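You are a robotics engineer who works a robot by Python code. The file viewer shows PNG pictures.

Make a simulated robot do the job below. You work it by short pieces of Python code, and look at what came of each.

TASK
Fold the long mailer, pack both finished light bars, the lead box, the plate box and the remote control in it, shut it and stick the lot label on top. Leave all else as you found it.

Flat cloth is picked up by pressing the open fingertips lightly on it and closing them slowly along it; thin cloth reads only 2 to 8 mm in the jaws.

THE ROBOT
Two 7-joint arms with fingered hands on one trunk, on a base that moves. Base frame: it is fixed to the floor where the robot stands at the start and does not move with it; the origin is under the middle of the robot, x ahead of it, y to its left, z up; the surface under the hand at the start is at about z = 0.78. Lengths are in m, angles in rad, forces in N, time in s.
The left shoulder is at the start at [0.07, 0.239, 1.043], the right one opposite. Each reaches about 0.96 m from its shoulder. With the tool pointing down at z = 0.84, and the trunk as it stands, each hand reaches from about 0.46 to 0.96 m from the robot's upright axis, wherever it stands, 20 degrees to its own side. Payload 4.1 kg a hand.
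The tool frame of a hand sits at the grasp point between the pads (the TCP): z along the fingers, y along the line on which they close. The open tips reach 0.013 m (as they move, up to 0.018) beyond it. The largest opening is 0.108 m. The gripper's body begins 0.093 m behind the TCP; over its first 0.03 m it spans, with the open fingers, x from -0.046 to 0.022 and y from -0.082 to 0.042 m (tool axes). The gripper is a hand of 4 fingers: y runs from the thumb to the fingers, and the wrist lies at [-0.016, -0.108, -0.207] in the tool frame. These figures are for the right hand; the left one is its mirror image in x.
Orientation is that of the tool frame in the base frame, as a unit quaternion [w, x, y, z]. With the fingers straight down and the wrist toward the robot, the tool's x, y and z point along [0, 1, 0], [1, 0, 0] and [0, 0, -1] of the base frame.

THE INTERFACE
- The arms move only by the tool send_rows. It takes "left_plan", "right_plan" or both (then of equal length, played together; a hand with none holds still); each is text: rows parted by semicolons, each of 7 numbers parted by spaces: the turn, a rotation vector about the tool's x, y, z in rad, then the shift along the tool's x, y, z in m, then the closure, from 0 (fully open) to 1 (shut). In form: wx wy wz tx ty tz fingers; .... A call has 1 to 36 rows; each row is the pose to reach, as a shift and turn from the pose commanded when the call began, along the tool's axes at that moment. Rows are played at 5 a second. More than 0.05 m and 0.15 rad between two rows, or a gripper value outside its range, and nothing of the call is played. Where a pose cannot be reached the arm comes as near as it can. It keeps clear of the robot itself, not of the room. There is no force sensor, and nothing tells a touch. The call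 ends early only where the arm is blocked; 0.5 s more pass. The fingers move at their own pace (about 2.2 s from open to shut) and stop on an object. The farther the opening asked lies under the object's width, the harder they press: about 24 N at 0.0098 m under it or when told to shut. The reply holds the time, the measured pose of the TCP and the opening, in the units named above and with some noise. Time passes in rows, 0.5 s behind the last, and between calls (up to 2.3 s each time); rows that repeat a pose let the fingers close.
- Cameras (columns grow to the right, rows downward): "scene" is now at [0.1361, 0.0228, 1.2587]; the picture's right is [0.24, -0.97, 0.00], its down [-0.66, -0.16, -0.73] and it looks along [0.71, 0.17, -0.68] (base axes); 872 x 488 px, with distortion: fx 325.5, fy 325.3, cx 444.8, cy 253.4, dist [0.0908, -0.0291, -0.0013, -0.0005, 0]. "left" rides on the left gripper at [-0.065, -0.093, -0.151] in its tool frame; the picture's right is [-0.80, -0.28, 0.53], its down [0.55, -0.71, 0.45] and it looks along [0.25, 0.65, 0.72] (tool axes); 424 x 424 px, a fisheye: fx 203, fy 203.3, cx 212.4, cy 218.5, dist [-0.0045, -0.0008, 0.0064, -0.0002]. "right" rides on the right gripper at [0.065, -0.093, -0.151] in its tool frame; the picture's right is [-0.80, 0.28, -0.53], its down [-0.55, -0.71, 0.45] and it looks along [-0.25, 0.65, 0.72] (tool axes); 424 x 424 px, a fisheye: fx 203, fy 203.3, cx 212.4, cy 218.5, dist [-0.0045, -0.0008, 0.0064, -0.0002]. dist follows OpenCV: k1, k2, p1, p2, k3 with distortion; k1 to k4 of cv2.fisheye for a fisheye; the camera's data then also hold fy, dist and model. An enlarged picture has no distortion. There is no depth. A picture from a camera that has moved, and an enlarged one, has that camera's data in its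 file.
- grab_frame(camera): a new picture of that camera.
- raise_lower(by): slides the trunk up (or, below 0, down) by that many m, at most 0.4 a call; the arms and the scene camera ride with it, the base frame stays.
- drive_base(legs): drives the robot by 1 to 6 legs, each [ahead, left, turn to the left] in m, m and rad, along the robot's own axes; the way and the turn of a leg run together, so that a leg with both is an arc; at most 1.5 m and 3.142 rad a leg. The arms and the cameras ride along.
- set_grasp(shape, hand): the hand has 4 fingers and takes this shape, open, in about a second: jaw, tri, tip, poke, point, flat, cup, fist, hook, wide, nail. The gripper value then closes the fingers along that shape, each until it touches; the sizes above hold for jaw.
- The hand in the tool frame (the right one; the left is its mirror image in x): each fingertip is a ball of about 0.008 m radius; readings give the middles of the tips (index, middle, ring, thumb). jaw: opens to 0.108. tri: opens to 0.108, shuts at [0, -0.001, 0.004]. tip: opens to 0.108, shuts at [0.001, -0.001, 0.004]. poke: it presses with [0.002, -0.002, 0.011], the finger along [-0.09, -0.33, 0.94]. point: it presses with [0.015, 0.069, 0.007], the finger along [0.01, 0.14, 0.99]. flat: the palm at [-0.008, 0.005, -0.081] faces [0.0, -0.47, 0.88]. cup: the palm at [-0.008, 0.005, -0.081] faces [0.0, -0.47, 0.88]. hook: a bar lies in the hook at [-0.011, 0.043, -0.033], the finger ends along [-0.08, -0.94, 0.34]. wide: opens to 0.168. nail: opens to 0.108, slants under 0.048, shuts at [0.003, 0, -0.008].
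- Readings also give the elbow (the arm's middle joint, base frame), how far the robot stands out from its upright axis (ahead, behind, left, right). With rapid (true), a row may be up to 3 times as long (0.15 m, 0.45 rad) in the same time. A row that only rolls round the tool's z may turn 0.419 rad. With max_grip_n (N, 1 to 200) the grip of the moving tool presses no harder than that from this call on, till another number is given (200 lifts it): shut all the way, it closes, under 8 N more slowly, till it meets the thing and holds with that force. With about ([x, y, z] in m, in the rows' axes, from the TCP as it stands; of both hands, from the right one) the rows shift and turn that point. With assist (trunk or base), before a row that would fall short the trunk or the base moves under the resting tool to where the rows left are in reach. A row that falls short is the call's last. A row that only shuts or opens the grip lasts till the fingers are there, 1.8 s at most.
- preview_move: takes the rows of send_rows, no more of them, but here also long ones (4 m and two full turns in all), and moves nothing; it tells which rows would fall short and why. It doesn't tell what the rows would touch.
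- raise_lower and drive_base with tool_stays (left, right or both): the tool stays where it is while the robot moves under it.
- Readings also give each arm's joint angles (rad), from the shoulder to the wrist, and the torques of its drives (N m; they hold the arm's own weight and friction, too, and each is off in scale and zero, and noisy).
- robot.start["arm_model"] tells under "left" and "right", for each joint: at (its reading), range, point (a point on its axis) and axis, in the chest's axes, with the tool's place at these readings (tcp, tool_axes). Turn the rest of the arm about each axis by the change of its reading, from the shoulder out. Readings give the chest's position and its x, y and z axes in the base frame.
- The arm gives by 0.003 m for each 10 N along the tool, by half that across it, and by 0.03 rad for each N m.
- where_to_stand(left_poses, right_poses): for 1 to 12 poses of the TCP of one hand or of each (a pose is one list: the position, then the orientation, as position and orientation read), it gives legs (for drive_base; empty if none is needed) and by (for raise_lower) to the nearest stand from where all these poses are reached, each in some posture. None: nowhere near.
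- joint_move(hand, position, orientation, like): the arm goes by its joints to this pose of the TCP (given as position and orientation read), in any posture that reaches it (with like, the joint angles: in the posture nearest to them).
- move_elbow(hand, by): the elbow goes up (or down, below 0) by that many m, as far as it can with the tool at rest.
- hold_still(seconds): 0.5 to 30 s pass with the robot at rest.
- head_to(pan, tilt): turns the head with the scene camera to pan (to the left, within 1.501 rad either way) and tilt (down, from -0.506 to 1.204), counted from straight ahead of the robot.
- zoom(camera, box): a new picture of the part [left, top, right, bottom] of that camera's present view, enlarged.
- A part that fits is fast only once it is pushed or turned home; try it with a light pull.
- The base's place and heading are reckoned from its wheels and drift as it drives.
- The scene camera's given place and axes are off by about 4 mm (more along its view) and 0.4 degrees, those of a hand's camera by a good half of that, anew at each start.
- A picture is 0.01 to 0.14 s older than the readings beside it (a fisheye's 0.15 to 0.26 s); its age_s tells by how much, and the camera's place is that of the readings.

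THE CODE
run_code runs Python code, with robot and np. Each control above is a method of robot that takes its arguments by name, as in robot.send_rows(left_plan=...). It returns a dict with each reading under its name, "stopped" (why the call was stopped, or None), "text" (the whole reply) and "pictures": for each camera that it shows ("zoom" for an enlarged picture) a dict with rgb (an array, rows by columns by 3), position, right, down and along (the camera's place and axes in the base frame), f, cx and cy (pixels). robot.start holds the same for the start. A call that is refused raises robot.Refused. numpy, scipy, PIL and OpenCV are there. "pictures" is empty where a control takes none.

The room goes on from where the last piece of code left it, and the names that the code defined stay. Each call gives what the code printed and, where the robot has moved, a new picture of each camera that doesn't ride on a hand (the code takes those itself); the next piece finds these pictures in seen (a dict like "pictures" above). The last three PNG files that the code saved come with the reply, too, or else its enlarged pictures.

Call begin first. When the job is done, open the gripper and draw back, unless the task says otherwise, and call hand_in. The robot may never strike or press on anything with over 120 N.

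Request:
begin()

```text
The code runs in /workdir/runs/start0.
time_s: 0.0
left_position: [0.4803, 0.488, 0.9436]
left_orientation: [-0.001, 0.707, 0.708, 0.0]
left_finger_gap: 0.1078
left_shape: jaw
left_fingertips: [[-0.0088, 0.0609, 0.0039], [0.0093, 0.0615, 0.0041], [0.0278, 0.062, -0.0004], [0.0067, -0.0608, 0.0023]]
left_joint angles: [0.005, 1.347, 0.452, 2.304, 1.302, -1.543, 0.62]
left_joint torques: [8.6, 14.82, 10.45, -0.26, -1.0, 0.72, 0.13]
left_elbow: [0.0977, 0.6173, 0.9725]
right_position: [0.6058, 0.0872, 1.0069]
right_orientation: [0.001, 0.708, 0.707, -0.002]
right_finger_gap: 0.1078
right_shape: jaw
right_fingertips: [[0.0091, 0.0609, 0.0037], [-0.0099, 0.0616, 0.0036], [-0.0276, 0.0614, -0.0001], [-0.0068, -0.0609, 0.0022]]
right_joint angles: [1.77, 0.522, -1.087, 1.504, -1.969, 1.658, -1.843]
right_joint torques: [23.12, 5.89, 10.01, -1.68, 0.06, 0.01, 0.09]
right_elbow: [0.4587, -0.2589, 1.1695]
trunk travel left (down, up): [-0.55, 0.39]
robot x, y, heading: [0.0016, -0.0017, 0.001]
stands out: [0.688, 0.289, 0.696, 0.325]
chest position: [0.0038, 0.0018, 1.0433]
chest axes: [[1.0, 0.0, -0.0035], [0.0, 1.0, -0.0022], [0.0035, 0.0022, 1.0]]
head pan, tilt: [0.241, 0.742]
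at 0 s; pictures: scene
```

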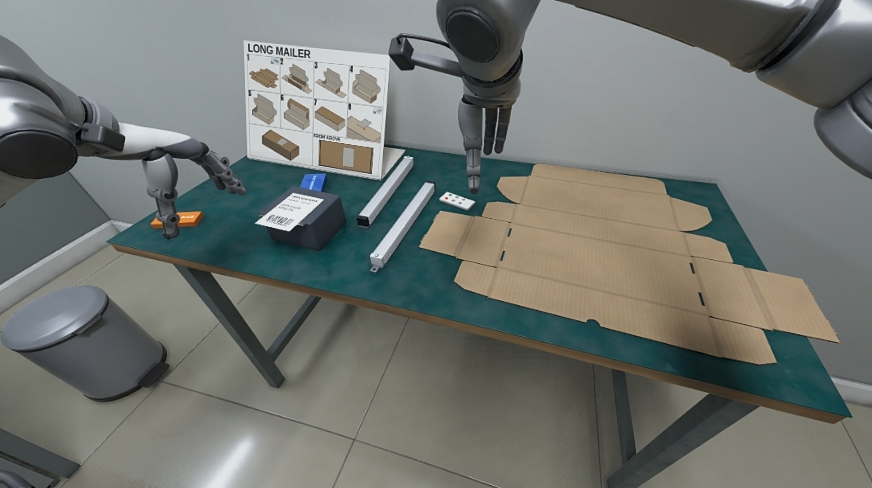

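```python
from PIL import Image
import json
print({k:(v if k!='pictures' else list(v.keys())) for k,v in robot.start.items() if k not in('text',)})
def save(p,name):
    Image.fromarray(p['rgb']).save(name)
r=robot.zoom(camera='scene',box=[235,30,405,190]); print(r['text']); save(r['pictures']['zoom'],'a.png')
r=robot.zoom(camera='scene',box=[140,130,500,290]); save(r['pictures']['zoom'],'b.png')
r=robot.zoom(camera='scene',box=[410,140,850,380]); save(r['pictures']['zoom'],'c.png')
```

```text
{'stopped': None, 'time_s': 0.0, 'left_position': [0.4803, 0.488, 0.9436], 'left_orientation': [-0.001, 0.707, 0.708, 0.0], 'left_finger_gap': 0.1078, 'left_shape': 'jaw', 'left_fingertips': [[-0.0088, 0.0609, 0.0039], [0.0093, 0.0615, 0.0041], [0.0278, 0.062, -0.0004], [0.0067, -0.0608, 0.0023]], 'left_joint angles': [0.005, 1.347, 0.452, 2.304, 1.302, -1.543, 0.62], 'left_joint torques': [8.6, 14.82, 10.45, -0.26, -1.0, 0.72, 0.13], 'left_elbow': [0.0977, 0.6173, 0.9725], 'right_position': [0.6058, 0.0872, 1.0069], 'right_orientation': [0.001, 0.708, 0.707, -0.002], 'right_finger_gap': 0.1078, 'right_shape': 'jaw', 'right_fingertips': [[0.0091, 0.0609, 0.0037], [-0.0099, 0.0616, 0.0036], [-0.0276, 0.0614, -0.0001], [-0.0068, -0.0609, 0.0022]], 'right_joint angles': [1.77, 0.522, -1.087, 1.504, -1.969, 1.658, -1.843], 'right_joint torques': [23.12, 5.89, 10.01, -1.68, 0.06, 0.01, 0.09], 'right_elbow': [0.4587, -0.2589, 1.1695], 'trunk travel left (down, up)': [-0.55, 0.39], 'robot x, y, heading': [0.0016, -0.0017, 0.001], 'stands out': [0.688, 0.289, 0.696, 0.325], 'chest position': [0.0038, 0.0018, 1.0433], 'chest axes': [[1.0, 0.0, -0.0035], [0.0, 1.0, -0.0022], [0.0035, 0.0022, 1.0]], 'head pan, tilt': [0.241, 0.742], 'pictures': ['scene', 'right', 'left'], 'arm_model': {'left':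 {'at': [0.00524, 1.34705, 0.45239, 2.30436, 1.30132, -1.54339, 0.62029], 'range': [[-1.15192, 2.96706], [-0.40143, 2.56563], [-2.56563, 2.56563], [0.03491, 2.51327], [-2.86234, 2.86234], [-2.00713, 2.00713], [-3.00197, 3.00197]], 'point': [[0.0664, 0.1634, 0.0009], [0.0665, 0.237, 0.001], [0.0669, 0.349, -0.0242], [0.096, 0.6135, -0.0694], [0.1851, 0.5768, -0.0158], [0.3641, 0.4989, 0.1128], [0.3975, 0.4991, 0.0691]], 'axis': [[0.001, -0.9547, -0.2976], [1.0, -0.0016, 0.0085], [-0.0034, -0.9756, 0.2197], [0.4443, -0.1983, -0.8737], [-0.6632, 0.5828, -0.4695], [-0.4623, -0.8124, -0.3554], [-0.6065, -0.0026, 0.7951]], 'slides': [False, False, False, False, False, False, False], 'tcp': [0.4735, 0.4834, -0.0936], 'tool_axes': [[0.0002, 1.0, 0.0035], [1.0, -0.0002, 0.0059], [0.0059, 0.0035, -1.0]]}, 'right': {'at': [1.76907, 0.52203, -1.08769, 1.50535, -1.96821, 1.65736, -1.84394], 'range': [[-1.15192, 2.96706], [-0.40143, 2.56563], [-2.56563, 2.56563], [0.03491, 2.51327], [-2.86234, 2.86234], [-2.00713, 2.00713], [-3.00197, 3.00197]], 'point': [[0.0664, -0.1679, 0.0002], [0.0876, -0.2339, 0.025], [0.1973, -0.2516, 0.0539], [0.4565, -0.2622, 0.1282], [0.5034, -0.1678, 0.1605], [0.4897, 0.065, 0.1753], [0.5231, 0.0652, 0.1315]], 'axis': [[-0.001, -0.956, 0.2935], [0.2003, -0.2877, -0.9365], [0.9555, -0.1541, 0.2517], [-0.278, -0.1844, 0.9427], [0.1612, 0.9586, 0.235], [-0.7656, 0.2717, -0.5832], [0.6066, 0.0027, -0.795]], 'slides': [False, False, False, False, False, False, False], 'tcp': [0.5992, 0.0819, -0.031], 'tool_axes': [[0.0, 1.0, 0.0034], [1.0, 0.0, 0.006], [0.006, 0.0034, -1.0]]}}}
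3.16 times; it has an f, cx and cy of its own
at 0 s; pictures: a.png, b.png, c.png
```

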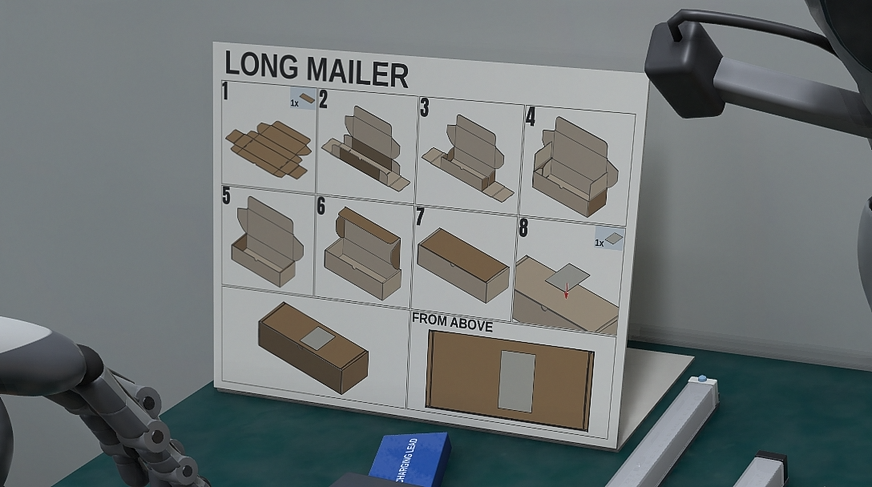

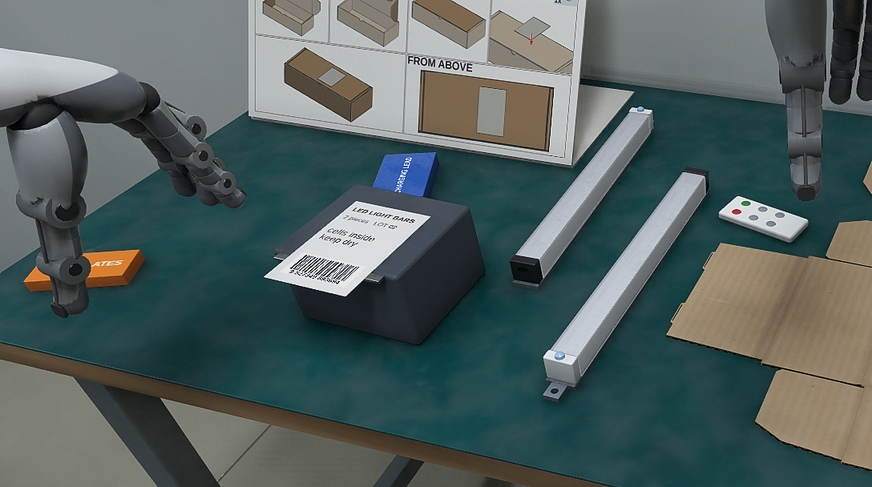

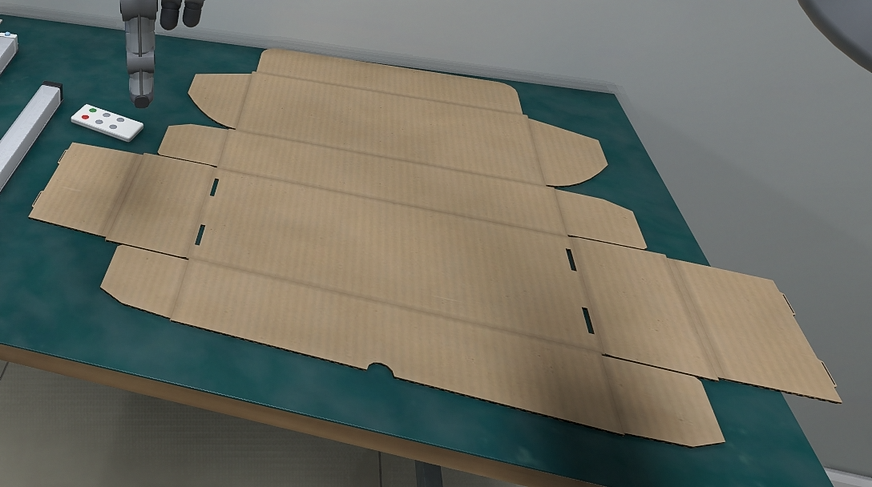

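```python
r=robot.zoom(camera='scene',box=[245,50,320,95]); print(r['text']); save(r['pictures']['zoom'],'a.png')
r=robot.zoom(camera='scene',box=[310,58,385,106]); save(r['pictures']['zoom'],'b.png')
r=robot.zoom(camera='scene',box=[245,86,320,134]); save(r['pictures']['zoom'],'c.png')
```

```text
11.10 times; it has an f, cx and cy of its own
at 0 s; pictures: a.png, b.png, c.png
```

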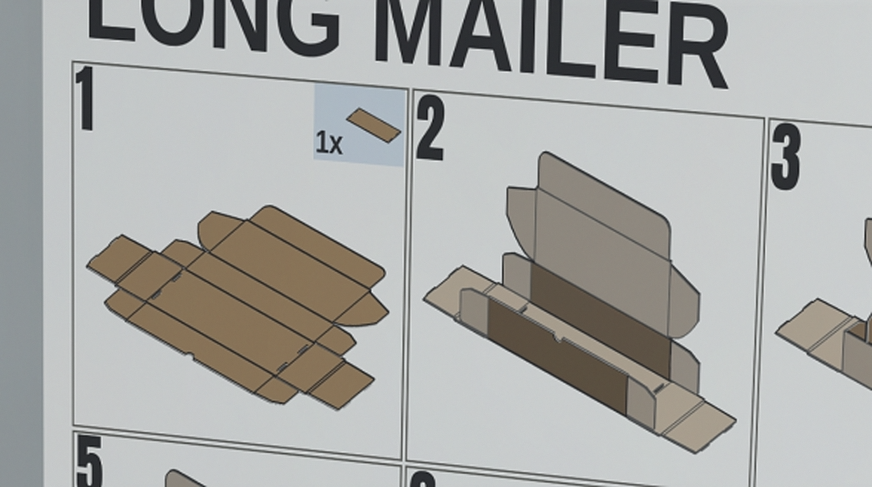

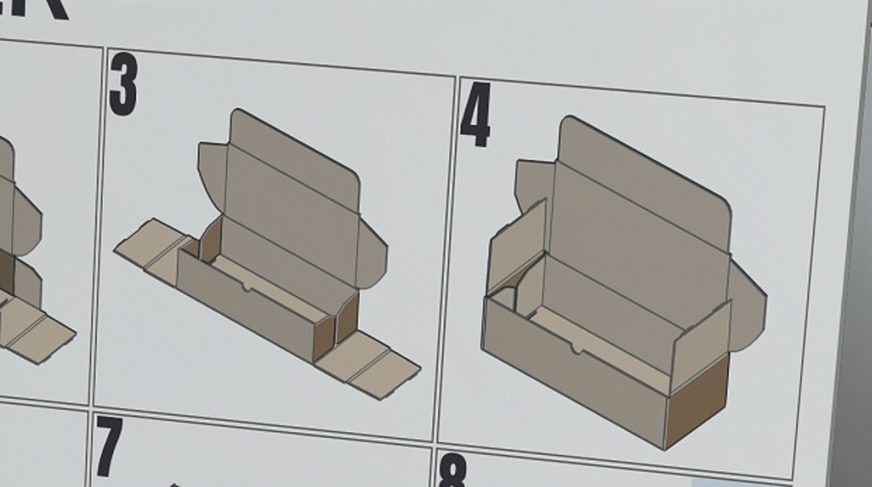

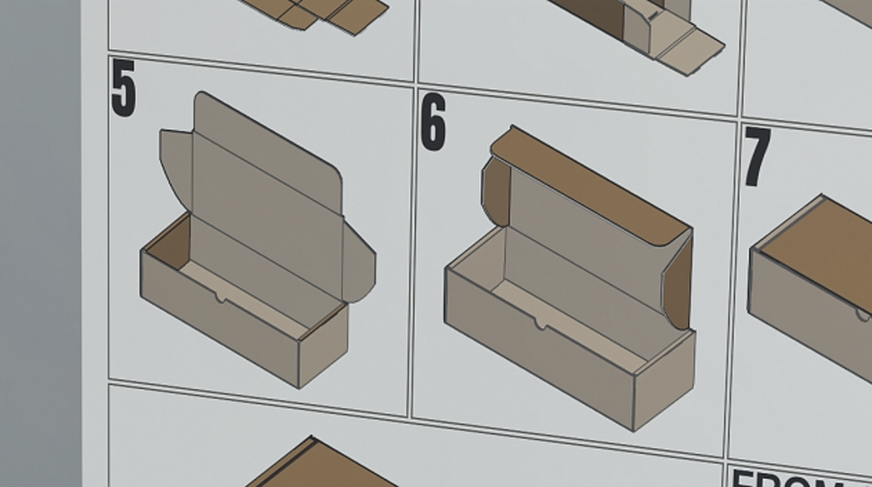

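```python
r=robot.zoom(camera='scene',box=[300,95,390,180]); print(r['text']); save(r['pictures']['zoom'],'a.png')
save(robot.start['pictures']['left'],'b.png')
save(robot.start['pictures']['right'],'c.png')
for k,p in robot.start['pictures'].items():
    print(k,{a:b for a,b in p.items() if a!='rgb'})
```

```text
5.87 times; it has an f, cx and cy of its own
scene {'position': array([0.1361, 0.0228, 1.2587]), 'right': array([ 0.239 , -0.971 ,  0.0013]), 'down': array([-0.6583, -0.163 , -0.7349]), 'along': array([ 0.7138,  0.1748, -0.6782]), 'f': 325.5, 'cx': 444.8, 'cy': 253.4, 'fy': 325.3, 'dist': array([ 0.0908, -0.0291, -0.0013, -0.0005,  0.    ]), 'model': 'radial', 'age_s': 0.044}
right {'position': array([0.5141, 0.1514, 1.1589]), 'right': array([ 0.2836, -0.7968,  0.5335]), 'down': array([-0.7064, -0.5498, -0.4458]), 'along': array([ 0.6486, -0.2505, -0.7187]), 'f': 203.0, 'cx': 212.4, 'cy': 218.5, 'fy': 203.3, 'dist': array([-0.0045, -0.0008,  0.0064, -0.0002]), 'model': 'fisheye', 'age_s': 0.159}
left {'position': array([0.3862, 0.4226, 1.0956]), 'right': array([-0.2832, -0.7983, -0.5317]), 'down': array([-0.7065,  0.5485, -0.4473]), 'along': array([ 0.6486,  0.2489, -0.7193]), 'f': 203.0, 'cx': 212.4, 'cy': 218.5, 'fy': 203.3, 'dist': array([-0.0045, -0.0008,  0.0064, -0.0002]), 'model': 'fisheye', 'age_s': 0.194}
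at 0 s; pictures: a.png, b.png, c.png
```

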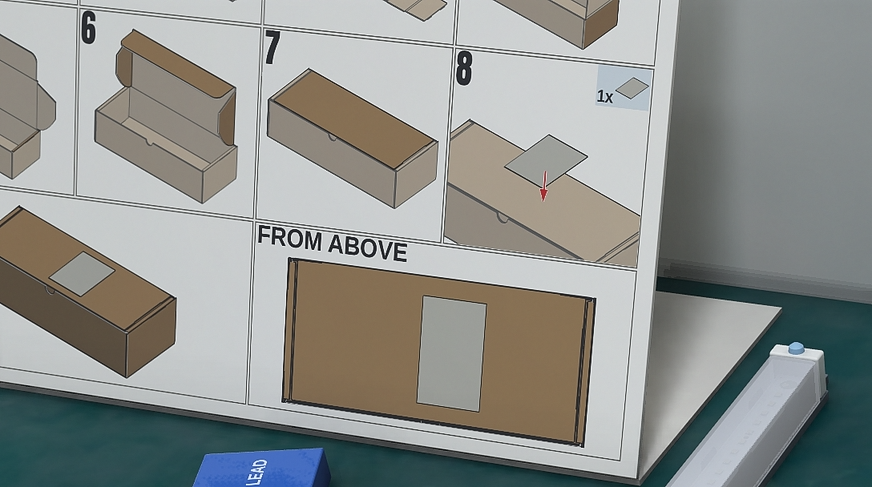

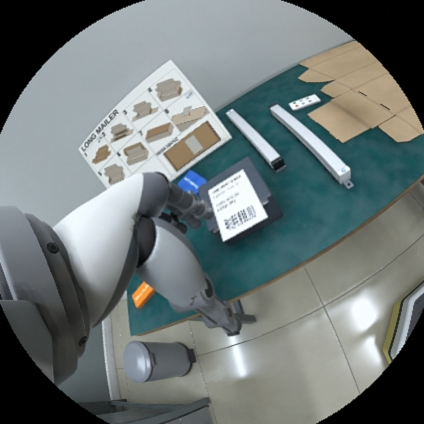

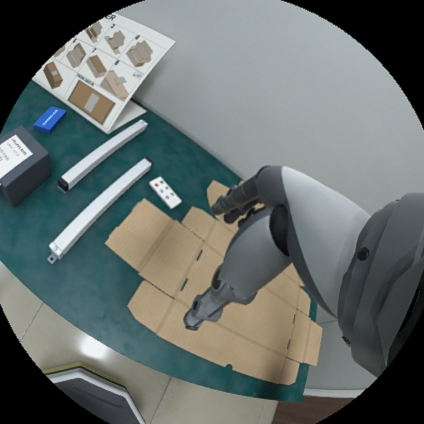

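```python
import cv2
from scipy.spatial.transform import Rotation as Rot
np.set_printoptions(precision=4,suppress=True,linewidth=160)
def Kof(p):
    return np.array([[p['f'],0,p['cx']],[0,p.get('fy',p['f']),p['cy']],[0,0,1.]])
def Rof(p): return np.array([p['right'],p['down'],p['along']])
def proj(p,X):
    X=np.atleast_2d(np.array(X,float)); c=(X-p['position'])@Rof(p).T
    d=p.get('dist',None); m=p.get('model',None)
    K=Kof(p)
    if d is None or m is None:
        uv=c[:,:2]/c[:,2:3]
    elif m=='fisheye':
        r=np.hypot(c[:,0],c[:,1]); th=np.arctan2(r,c[:,2]); t2=th*th
        td=th*(1+d[0]*t2+d[1]*t2**2+d[2]*t2**3+d[3]*t2**4)
        uv=c[:,:2]*(td/np.maximum(r,1e-9))[:,None]
    else:
        x=c[:,0]/c[:,2];y=c[:,1]/c[:,2];r2=x*x+y*y
        k=1+d[0]*r2+d[1]*r2*r2+d[4]*r2**3
        uv=np.stack([x*k+2*d[2]*x*y+d[3]*(r2+2*x*x), y*k+d[2]*(r2+2*y*y)+2*d[3]*x*y],1)
        uv[(r2>3.2)|(c[:,2]<=0)]=1e4
    return uv*[K[0,0],K[1,1]]+[K[0,2],K[1,2]]
def ray(p,uv):
    uv=np.atleast_2d(np.array(uv,float)); K=Kof(p); d=p.get('dist',None); m=p.get('model',None)
    n=(uv-[K[0,2],K[1,2]])/[K[0,0],K[1,1]]
    if d is None or m is None: c=np.c_[n,np.ones(len(n))]
    elif m=='fisheye':
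        td=np.hypot(n[:,0],n[:,1]); th=td.copy()
        for _ in range(20):
            t2=th*th; th=td/(1+d[0]*t2+d[1]*t2**2+d[2]*t2**3+d[3]*t2**4)
        c=np.c_[n/np.maximum(td,1e-9)[:,None]*np.sin(th)[:,None],np.cos(th)]
    else:
        u=cv2.undistortPointsIter(uv.reshape(-1,1,2),K,np.array(d),None,None,(3,100,1e-9)).reshape(-1,2); c=np.c_[u,np.ones(len(u))]
    v=c@Rof(p); return v/np.linalg.norm(v,axis=1)[:,None]
def onz(p,uv,z=0.78):
    v=ray(p,uv); t=(z-p['position'][2])/v[:,2]; return p['position']+v*t[:,None]
def onplane(p,uv,pt,n):
    v=ray(p,uv); n=np.array(n,float); t=((np.array(pt)-p['position'])@n)/(v@n); return p['position']+v*t[:,None]
def tri(obs):
    A=np.zeros((3,3));b=np.zeros(3)
    for p,uv in obs:
        v=ray(p,uv)[0]; M=np.eye(3)-np.outer(v,v); A+=M; b+=M@p['position']
    X=np.linalg.solve(A,b)
    res=[np.linalg.norm(np.cross(X-p['position'],ray(p,uv)[0])) for p,uv in obs]
    return X,np.array(res)
def topview(p,x0,x1,y0,y1,z=0.78,s=1000,grid=0.05):
    # picture: up = +x, left = +y
    H=int((x1-x0)*s);W=int((y1-y0)*s)
    yy,xx=np.meshgrid(y1-(np.arange(W)+.5)/s,x1-(np.arange(H)+.5)/s)
    uv=proj(p,np.c_[xx.ravel(),yy.ravel(),np.full(H*W,z)]).astype(np.float32)
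    im=cv2.remap(p['rgb'],uv[:,0].reshape(H,W),uv[:,1].reshape(H,W),cv2.INTER_CUBIC)
    if grid:
        for x in np.arange(np.ceil(x0/grid)*grid,x1,grid):
            r=int((x1-x)*s)
            cv2.line(im,(0,r),(8,r),(255,255,0),1); cv2.putText(im,'%.2f'%x,(10,r+4),0,0.38,(255,255,0),1)
            for y in np.arange(np.ceil(y0/grid)*grid,y1,grid):
                cv2.circle(im,(int((y1-y)*s),r),1,(255,0,0),-1)
        for y in np.arange(np.ceil(y0/grid)*grid,y1,grid):
            c=int((y1-y)*s); cv2.putText(im,'%.2f'%y,(c-15,12),0,0.35,(255,255,0),1)
    return im
def sv(im,name): Image.fromarray(im).save(name)
p=robot.start['pictures']['scene']
sv(topview(p,0.3,1.1,-0.7,0.9,s=800),'a.png')
```

```text
at 0 s; pictures: a.png
```

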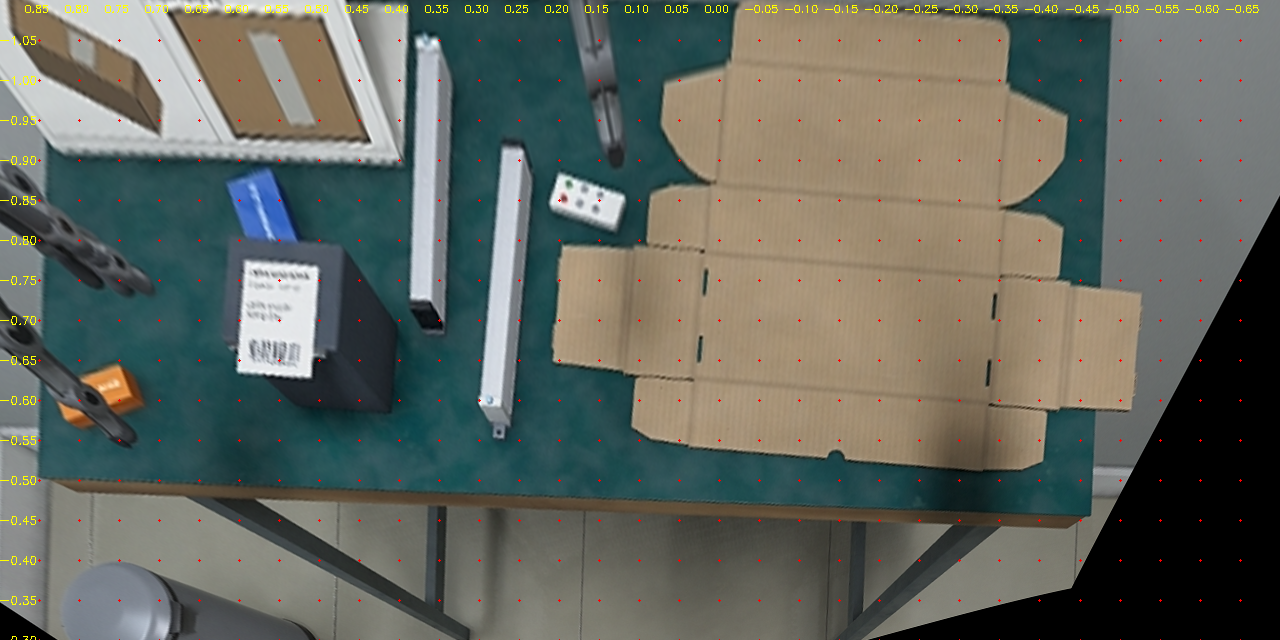

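```python
import time
P0=robot.start['pictures']['scene']
r=robot.raise_lower(by=0.3); print(r['text'])
r=robot.head_to(pan=-0.2,tilt=0.85); print(r['pictures'].keys())
P1=robot.grab_frame(camera='scene')['pictures']['scene']
print({a:b for a,b in P1.items() if a!='rgb'})
sv(topview(P1,0.4,1.15,-0.6,0.4,s=1200),'a.png')
```

```text
time_s: 4.2
left_position: [0.4801, 0.4876, 1.2432]
left_orientation: [0.0, 0.707, 0.708, -0.001]
left_finger_gap: 0.1078
left_shape: jaw
left_fingertips: [[-0.0088, 0.0609, 0.0039], [0.0097, 0.0618, 0.0045], [0.0278, 0.062, -0.0004], [0.0067, -0.0608, 0.0023]]
left_joint angles: [0.007, 1.349, 0.457, 2.306, 1.309, -1.548, 0.623]
left_joint torques: [8.93, 14.48, 10.76, -0.13, -0.97, 0.61, 0.06]
left_elbow: [0.0965, 0.6196, 1.2685]
right_position: [0.6067, 0.0866, 1.306]
right_orientation: [0.001, 0.708, 0.707, -0.002]
right_finger_gap: 0.1078
right_shape: jaw
right_fingertips: [[0.0091, 0.0609, 0.0037], [-0.0099, 0.0616, 0.0036], [-0.0276, 0.0614, -0.0001], [-0.0068, -0.0609, 0.0022]]
right_joint angles: [1.772, 0.524, -1.086, 1.504, -1.965, 1.662, -1.847]
right_joint torques: [23.69, 6.17, 9.93, -1.0, 0.1, 0.12, 0.11]
right_elbow: [0.4604, -0.2586, 1.4677]
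trunk travel left (down, up): [-0.85, 0.09]
robot x, y, heading: [0.0016, -0.0017, 0.001]
stands out: [0.689, 0.289, 0.697, 0.324]
chest position: [0.0047, 0.003, 1.3405]
chest axes: [[1.0, 0.0, -0.0037], [0.0, 1.0, -0.0023], [0.0037, 0.0023, 1.0]]
head pan, tilt: [0.241, 0.742]
dict_keys([])
{'position': array([ 0.1329, -0.0123,  1.5477]), 'right': array([-0.1987, -0.9801,  0.0029]), 'down': array([-0.7386,  0.1478, -0.6578]), 'along': array([ 0.6443, -0.1328, -0.7532]), 'f': 325.5, 'cx': 444.8, 'cy': 253.4, 'fy': 325.3, 'dist': array([ 0.0908, -0.0291, -0.0013, -0.0005,  0.    ]), 'model': 'radial', 'age_s': 0.025}
at 6 s; pictures: scene, a.png
```

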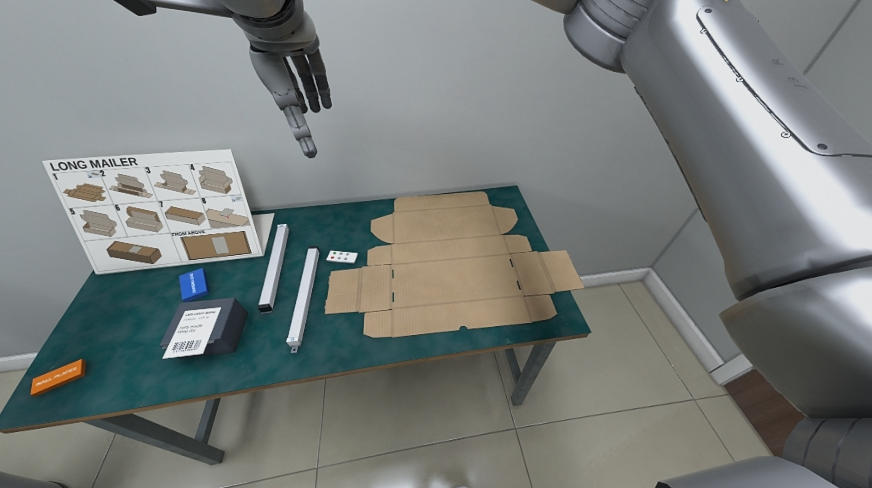

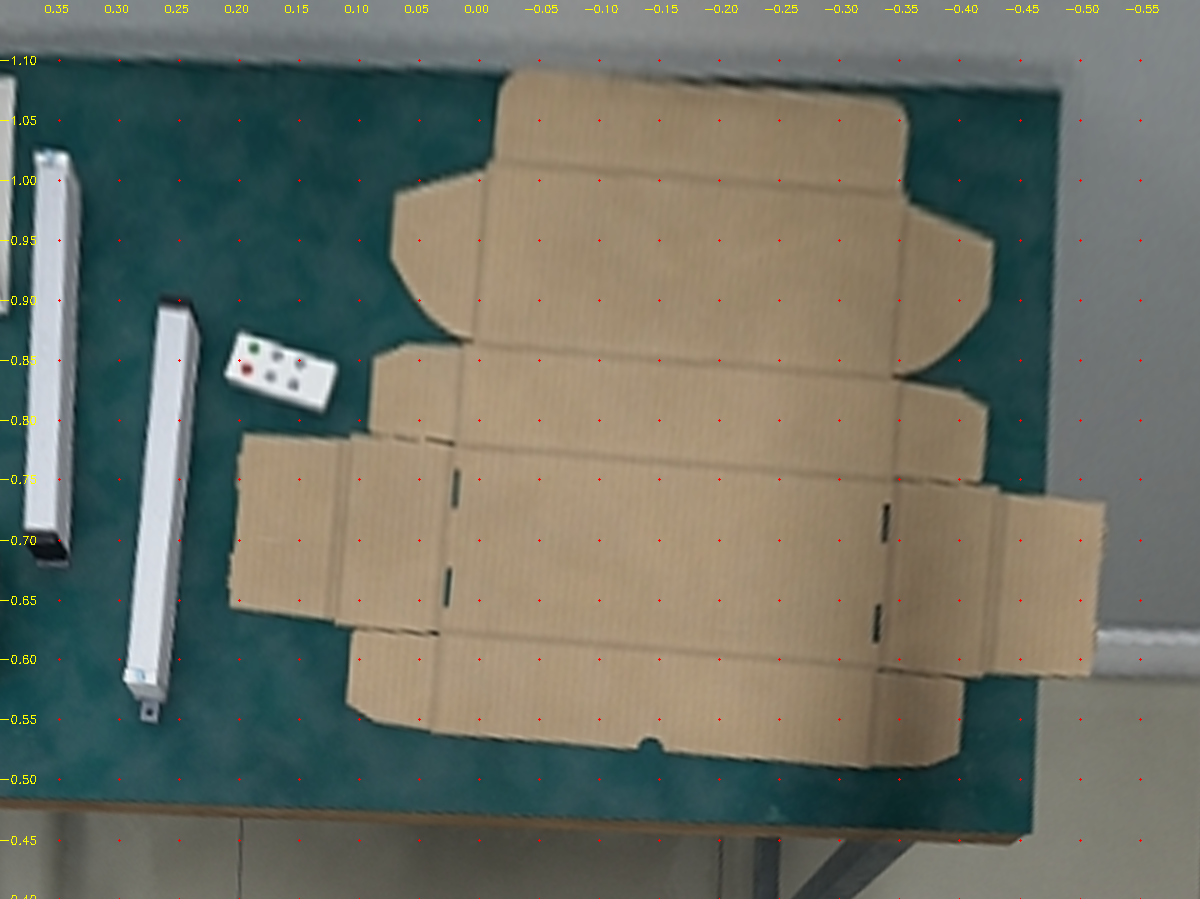

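```python
def zoom(box,cam='scene'):
    return robot.zoom(camera=cam,box=[int(round(b)) for b in box])['pictures']['zoom']
def grab(cam='scene'):
    return robot.grab_frame(camera=cam)['pictures'][cam]
def zat(X,w=150,cam='scene',p=None):
    if p is None: p=grab(cam)
    u,v=proj(p,X)[0]
    H,W=p['rgb'].shape[:2]; h=w*H/W
    u=np.clip(u,w/2,W-w/2); v=np.clip(v,h/2,H-h/2)
    return zoom([u-w/2,v-h/2,u+w/2,v+h/2],cam)
Z1=zat([0.70,0.10,0.78],160); Z2=zat([0.66,-0.41,0.78],160); Z3=zat([0.95,-0.18,0.78],170)
print({a:b for a,b in Z1.items() if a!='rgb'})
sv(topview(Z1,0.52,0.90,-0.05,0.25,s=2500),'a.png')
sv(topview(Z2,0.48,0.86,-0.56,-0.26,s=2500),'b.png')
sv(topview(Z3,0.8,1.12,-0.46,0.1,s=2000),'c.png')
```

```text
{'position': array([ 0.1329, -0.0123,  1.5477]), 'right': array([-0.1987, -0.9801,  0.0029]), 'down': array([-0.7386,  0.1478, -0.6578]), 'along': array([ 0.6443, -0.1328, -0.7532]), 'f': 1788.3, 'cx': 865.4, 'cy': 46.2, 'age_s': 0.025}
at 6 s; pictures: a.png, b.png, c.png
```

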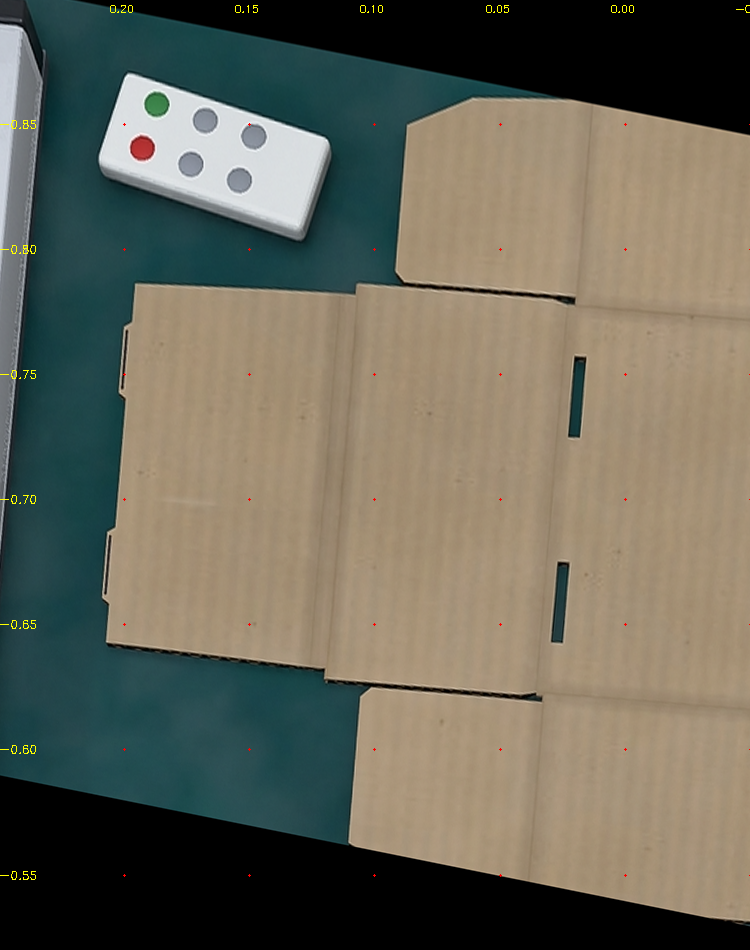

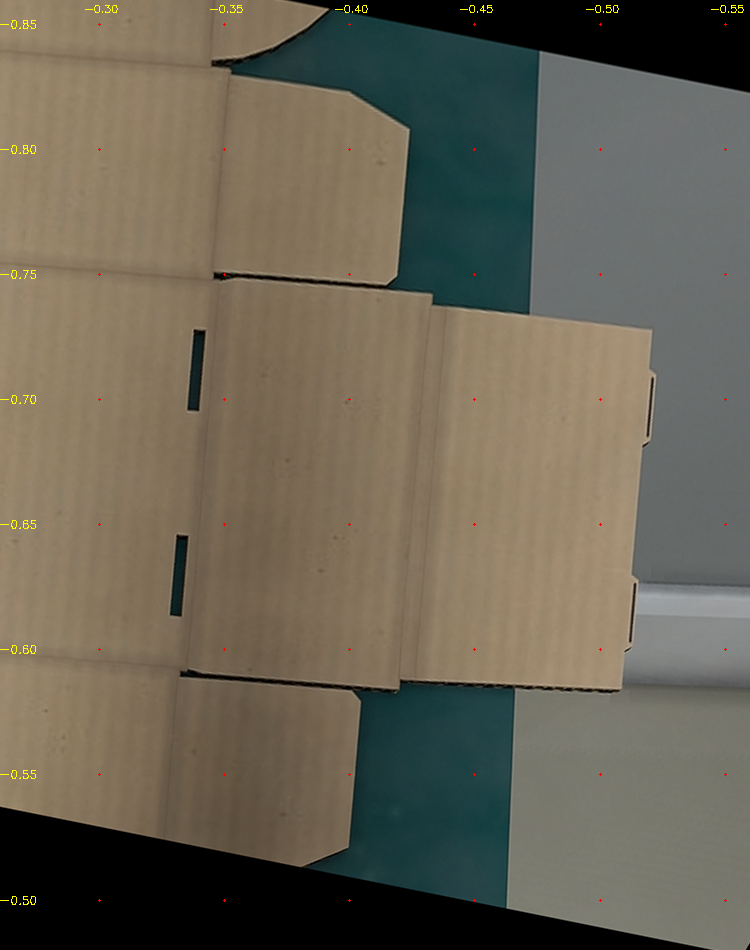

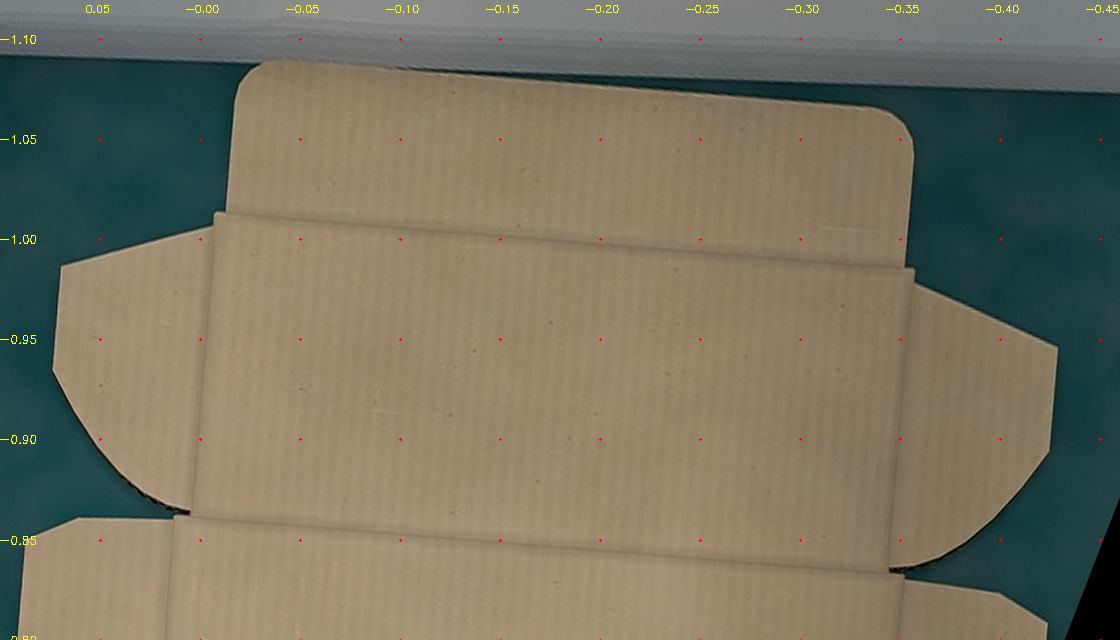

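```python
S={'last':None,'cmd':{},'grip':{'left':0.,'right':0.}}
def q2R(q): return Rot.from_quat([q[1],q[2],q[3],q[0]]).as_matrix()
def R2q(R):
    q=Rot.from_matrix(R).as_quat(); return [float(q[3]),float(q[0]),float(q[1]),float(q[2])]
def upd(r):
    if 'left_position' in r: S['last']=r
    return r
def meas(h): 
    r=S['last']; return np.array(r[h+'_position']),q2R(r[h+'_orientation'])
def tips(h):
    p,R=meas(h); return p+np.array(S['last'][h+'_fingertips'])@R.T
def sync(hs=('left','right'),n=3):
    acc={h:[] for h in hs}
    for i in range(n):
        upd(robot.hold_still(seconds=0.5))
        for h in hs: acc[h].append(meas(h))
    for h in hs:
        S['cmd'][h]=(np.mean([a[0] for a in acc[h]],0),Rot.from_matrix([a[1] for a in acc[h]]).mean().as_matrix())
sync()
print(S['cmd'])
for i in range(4):
    r=upd(robot.hold_still(seconds=0.5)); print(r['right_position'],r['right_orientation'],r['left_position'])
ims=[]
for sh in ['jaw','tri','tip','nail','poke','point','flat','cup','hook','wide','fist']:
    r=upd(robot.set_grasp(shape=sh,hand='right'))
    print(sh,r['right_fingertips'],r['right_finger_gap'])
    z=zat(meas('right')[0]+[0,0,0.04],260)
    im=z['rgb'][:,218:654].copy(); cv2.putText(im,sh,(5,25),0,0.9,(255,0,0),2); ims.append(cv2.resize(im,(327,366)))
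ims.append(ims[0]*0)
sv(np.vstack([np.hstack(ims[i:i+4]) for i in (0,4,8)]),'a.png')
```

```text
{'left': (array([0.4802, 0.4878, 1.2434]), array([[-0.0014,  1.    , -0.0014],
       [ 1.    ,  0.0014, -0.0014],
       [-0.0014, -0.0014, -1.    ]])), 'right': (array([0.6063, 0.0866, 1.307 ]), array([[ 0.0014,  1.    , -0.0014],
       [ 1.    , -0.0014, -0.0042],
       [-0.0042, -0.0014, -1.    ]]))}
[0.6063, 0.0866, 1.307] [0.001, 0.708, 0.707, -0.002] [0.4802, 0.4878, 1.2434]
[0.6063, 0.0866, 1.3071] [0.001, 0.708, 0.707, -0.002] [0.4802, 0.4878, 1.2434]
[0.6063, 0.0866, 1.3071] [0.001, 0.708, 0.707, -0.002] [0.4802, 0.4878, 1.2435]
[0.6063, 0.0866, 1.3071] [0.001, 0.708, 0.707, -0.002] [0.4802, 0.4878, 1.2434]
jaw [[0.0091, 0.0609, 0.0037], [-0.0099, 0.0616, 0.0036], [-0.0276, 0.0614, -0.0001], [-0.0068, -0.0609, 0.0022]] 0.1078
tri [[0.0105, 0.0615, 0.0041], [-0.0099, 0.0616, 0.0036], [-0.0273, -0.0078, -0.0543], [-0.0068, -0.0609, 0.0022]] 0.1056
tip [[-0.0003, 0.061, 0.0029], [-0.0103, -0.0041, -0.0489], [-0.0269, -0.0081, -0.0584], [-0.0068, -0.0609, 0.0022]] 0.1002
nail [[-0.0003, 0.061, 0.0029], [-0.0102, -0.0038, -0.0511], [-0.0269, -0.0081, -0.0584], [-0.0068, -0.0609, 0.0022]] 0.1002
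poke [[0.002, 0.0037, 0.0039], [-0.0097, -0.0038, -0.0446], [-0.0274, -0.0077, -0.0543], [0.0066, -0.0007, -0.0409]] 0.0
point [[0.0148, 0.0696, -0.0013], [-0.0113, -0.009, -0.055], [-0.0271, -0.0104, -0.064], [0.0111, 0.0362, -0.0296]] 0.0
flat [[0.0124, 0.0996, -0.0219], [-0.0116, 0.109, -0.0156], [-0.0344, 0.0988, -0.0202], [0.0138, 0.0523, -0.0286]] 0.1037
cup [[0.0197, 0.1039, -0.0273], [-0.01, 0.1189, -0.0261], [-0.0409, 0.109, -0.0297], [0.0108, 0.0387, -0.0154]] 0.0599
hook [[0.0085, 0.0526, -0.0117], [-0.0109, 0.0417, -0.0097], [-0.0311, 0.0365, -0.0153], [0.0126, 0.0477, -0.0245]] 0.0399
wide [[0.0085, 0.0917, -0.0173], [-0.0093, 0.0889, -0.0168], [-0.0275, 0.0888, -0.0211], [-0.0098, -0.0829, -0.011]] 0.1573
fist [[0.0086, 0.0338, -0.0067], [-0.0101, -0.0078, -0.0586], [-0.0273, -0.0114, -0.062], [0.0111, 0.0376, -0.0202]] 0.0
at 22 s; pictures: scene, a.png
```

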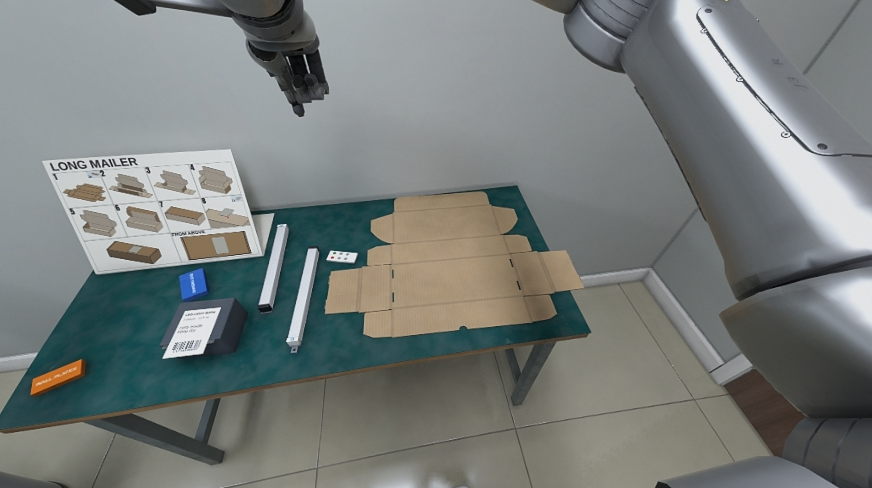

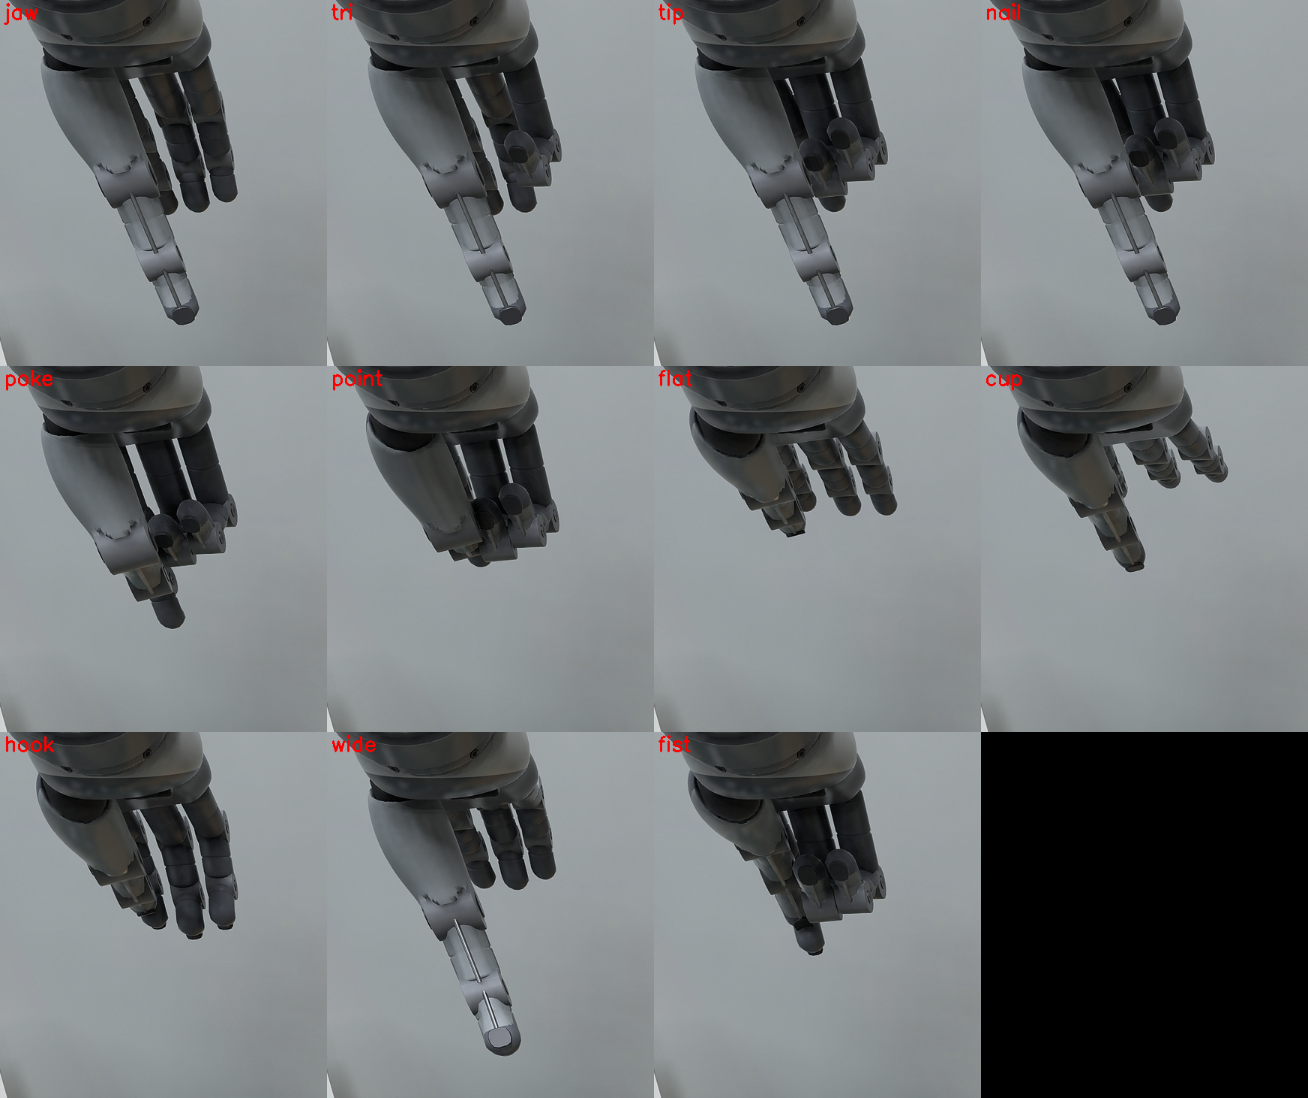

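```python
from scipy.spatial.transform import Slerp
from scipy.optimize import least_squares
AM=robot.start['arm_model']
def fk_chest(h,q,all=False):
    m=AM[h]; R=np.eye(3); t=np.zeros(3); pts=[]
    for i in range(7):
        a=np.array(m['axis'][i]); a/=np.linalg.norm(a); p=np.array(m['point'][i])
        pts.append(R@p+t)
        Ri=Rot.from_rotvec(a*(q[i]-m['at'][i])).as_matrix()
        t=R@(p-Ri@p)+t; R=R@Ri
    P=R@np.array(m['tcp'])+t; RR=R@np.array(m['tool_axes']).T
    return (P,RR,np.array(pts)) if all else (P,RR)
def chest():
    r=S['last']; return np.array(r['chest position']),np.array(r['chest axes']).T
def fk(h,q,ch=None):
    c,C=ch or chest(); P,R,pts=fk_chest(h,q,True); return c+C@P,C@R,c+pts@C.T
def jq(h): return np.array(S['last'][h+'_joint angles'])
for h in('left','right'):
    P,R,pts=fk(h,jq(h)); print(P,meas(h)[0],Rot.from_matrix(R.T@meas(h)[1]).as_rotvec(),pts[3],S['last'][h+'_elbow'])
def orth(R):
    u,s,v=np.linalg.svd(R); return u@v
def frame(z,y):
    z=np.array(z,float);z/=np.linalg.norm(z);y=np.array(y,float);y-=z*(y@z);y/=np.linalg.norm(y)
    return np.stack([np.cross(y,z),y,z],1)
def rot(ax,deg): 
    a={'x':[1,0,0],'y':[0,1,0],'z':[0,0,1]}[ax] if isinstance(ax,str) else np.array(ax)/np.linalg.norm(ax)
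    return Rot.from_rotvec(np.array(a,float)*np.radians(deg)).as_matrix()
DOWN=frame([0,0,-1],[1,0,0])
def interp(a,b,n,off=np.zeros(3)):
    # a,b=(p,R,g); the tool point off goes straight
    sl=Slerp([0,1],Rot.from_matrix([a[1],b[1]])); out=[]
    pa=a[0]+a[1]@off; pb=b[0]+b[1]@off
    for i in range(1,n+1):
        s=i/n; R=sl(s).as_matrix(); out.append((pa+(pb-pa)*s-R@off,R,a[2]+(b[2]-a[2])*s))
    return out
def nsteps(a,b,step,astep,off=np.zeros(3)):
    ang=Rot.from_matrix(a[1].T@b[1]).magnitude()
    d=np.linalg.norm(b[0]+b[1]@off-a[0]-a[1]@off)
    n=max(1,int(np.ceil(d/step-1e-6)),int(np.ceil(ang/astep-1e-6)),int(np.ceil((d+ang*np.linalg.norm(off))/0.048)))
    return n
def cur(h): return (S['cmd'][h][0],S['cmd'][h][1],S['grip'][h])
def rowstr(h,poses):
    p0,R0=S['cmd'][h]; rows=[]
    for p,R,g in poses:
        w=Rot.from_matrix(R0.T@R).as_rotvec(); t=R0.T@(p-p0)
        rows.append(' '.join('%.5f'%v for v in list(w)+list(t)+[min(1,max(0,g))]))
    return '; '.join(rows)
def play(plans,verbose=True,**kw):
    n=max(len(v) for v in plans.values())
    for h in plans: plans[h]=plans[h]+[plans[h][-1]]*(n-len(plans[h]))
    i=0
    while i<n:
        j=min(n,i+36)
        # keep the turn of a call under pi
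        for h in plans:
            for k in range(i,j):
                if Rot.from_matrix(S['cmd'][h][1].T@plans[h][k][1]).magnitude()>2.8: j=min(j,max(k,i+1)); break
        r=upd(robot.send_rows(**{h+'_plan':rowstr(h,v[i:j]) for h,v in plans.items()},**kw))
        for h,v in plans.items():
            S['cmd'][h]=(v[j-1][0].copy(),v[j-1][1].copy()); S['grip'][h]=v[j-1][2]
        bad=r['stopped']
        if bad:
            print('STOPPED:',bad); print(r['text'][:600])
            for h in plans: S['cmd'][h]=meas(h)
            return False
        i=j
    if verbose:
        for h in plans: report(h)
    return True
def report(h):
    p,R=meas(h); e=p-S['cmd'][h][0]; a=Rot.from_matrix(R@S['cmd'][h][1].T).as_rotvec()
    print(h,'p',p,'err mm',np.round(e*1000,1),'deg',np.round(np.degrees(a),1),'gap',S['last'][h+'_finger_gap'],'q',np.round(jq(h),2))
def path(h,wps,step=0.04,astep=0.13,off=None):
    off=np.zeros(3) if off is None else np.array(off,float)
    a=cur(h); out=[]
    for w in wps:
        w=list(w)+[None]*(3-len(w))
        R=a[1] if w[1] is None else w[1]
        p=a[0]+a[1]@off if w[0] is None else np.array(w[0],float)
        b=(p-R@off,R,a[2] if w[2] is None else w[2])
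        out+=interp(a,b,nsteps(a,b,step,astep,off),off); a=b
    return out
def go(h,p=None,R=None,g=None,step=0.04,astep=0.13,off=None,**kw):
    return play({h:path(h,[(p,R,g)],step,astep,off)},**kw)
def gow(h,wps,step=0.04,astep=0.13,off=None,**kw):
    return play({h:path(h,wps,step,astep,off)},**kw)
def shape(h,s):
    upd(robot.set_grasp(shape=s,hand=h)); S['grip'][h]=0.
def grip(h,g,n=2,**kw):
    p,R=S['cmd'][h]; return play({h:[(p,R,g)]*n},**kw)
def trunk(by,**kw):
    r=upd(robot.raise_lower(by=by,**kw))
    if r['stopped']: print(r['stopped'])
    sync(n=1)
def drive(legs,**kw):
    r=upd(robot.drive_base(legs=legs,**kw))
    if r['stopped']: print(r['stopped'])
    sync(n=1); print(S['last']['robot x, y, heading'])
def head(pan,tilt): upd(robot.head_to(pan=pan,tilt=tilt))
shape('right','jaw')
go('right',[0.55,-0.05,1.28],rot('z',80)@DOWN)
```

```text
[0.4772 0.4858 1.2464] [0.4801 0.4878 1.2435] [ 0.0045 -0.0015 -0.002 ] [0.1004 0.6163 1.2704] [0.0965, 0.6196, 1.2685]
[0.6031 0.0838 1.3103] [0.6062 0.0866 1.3072] [ 0.0033 -0.0048  0.0006] [ 0.4609 -0.2595  1.4692] [0.4604, -0.2586, 1.4677]
right p [ 0.565  -0.0148  1.2888] err mm [15.  35.2  8.8] deg [ -0.1   0.  -21.3] gap 0.1042 q [ 1.44  0.87 -0.89  1.73 -1.56  1.27 -2.99]
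at 26 s; pictures: scene
```

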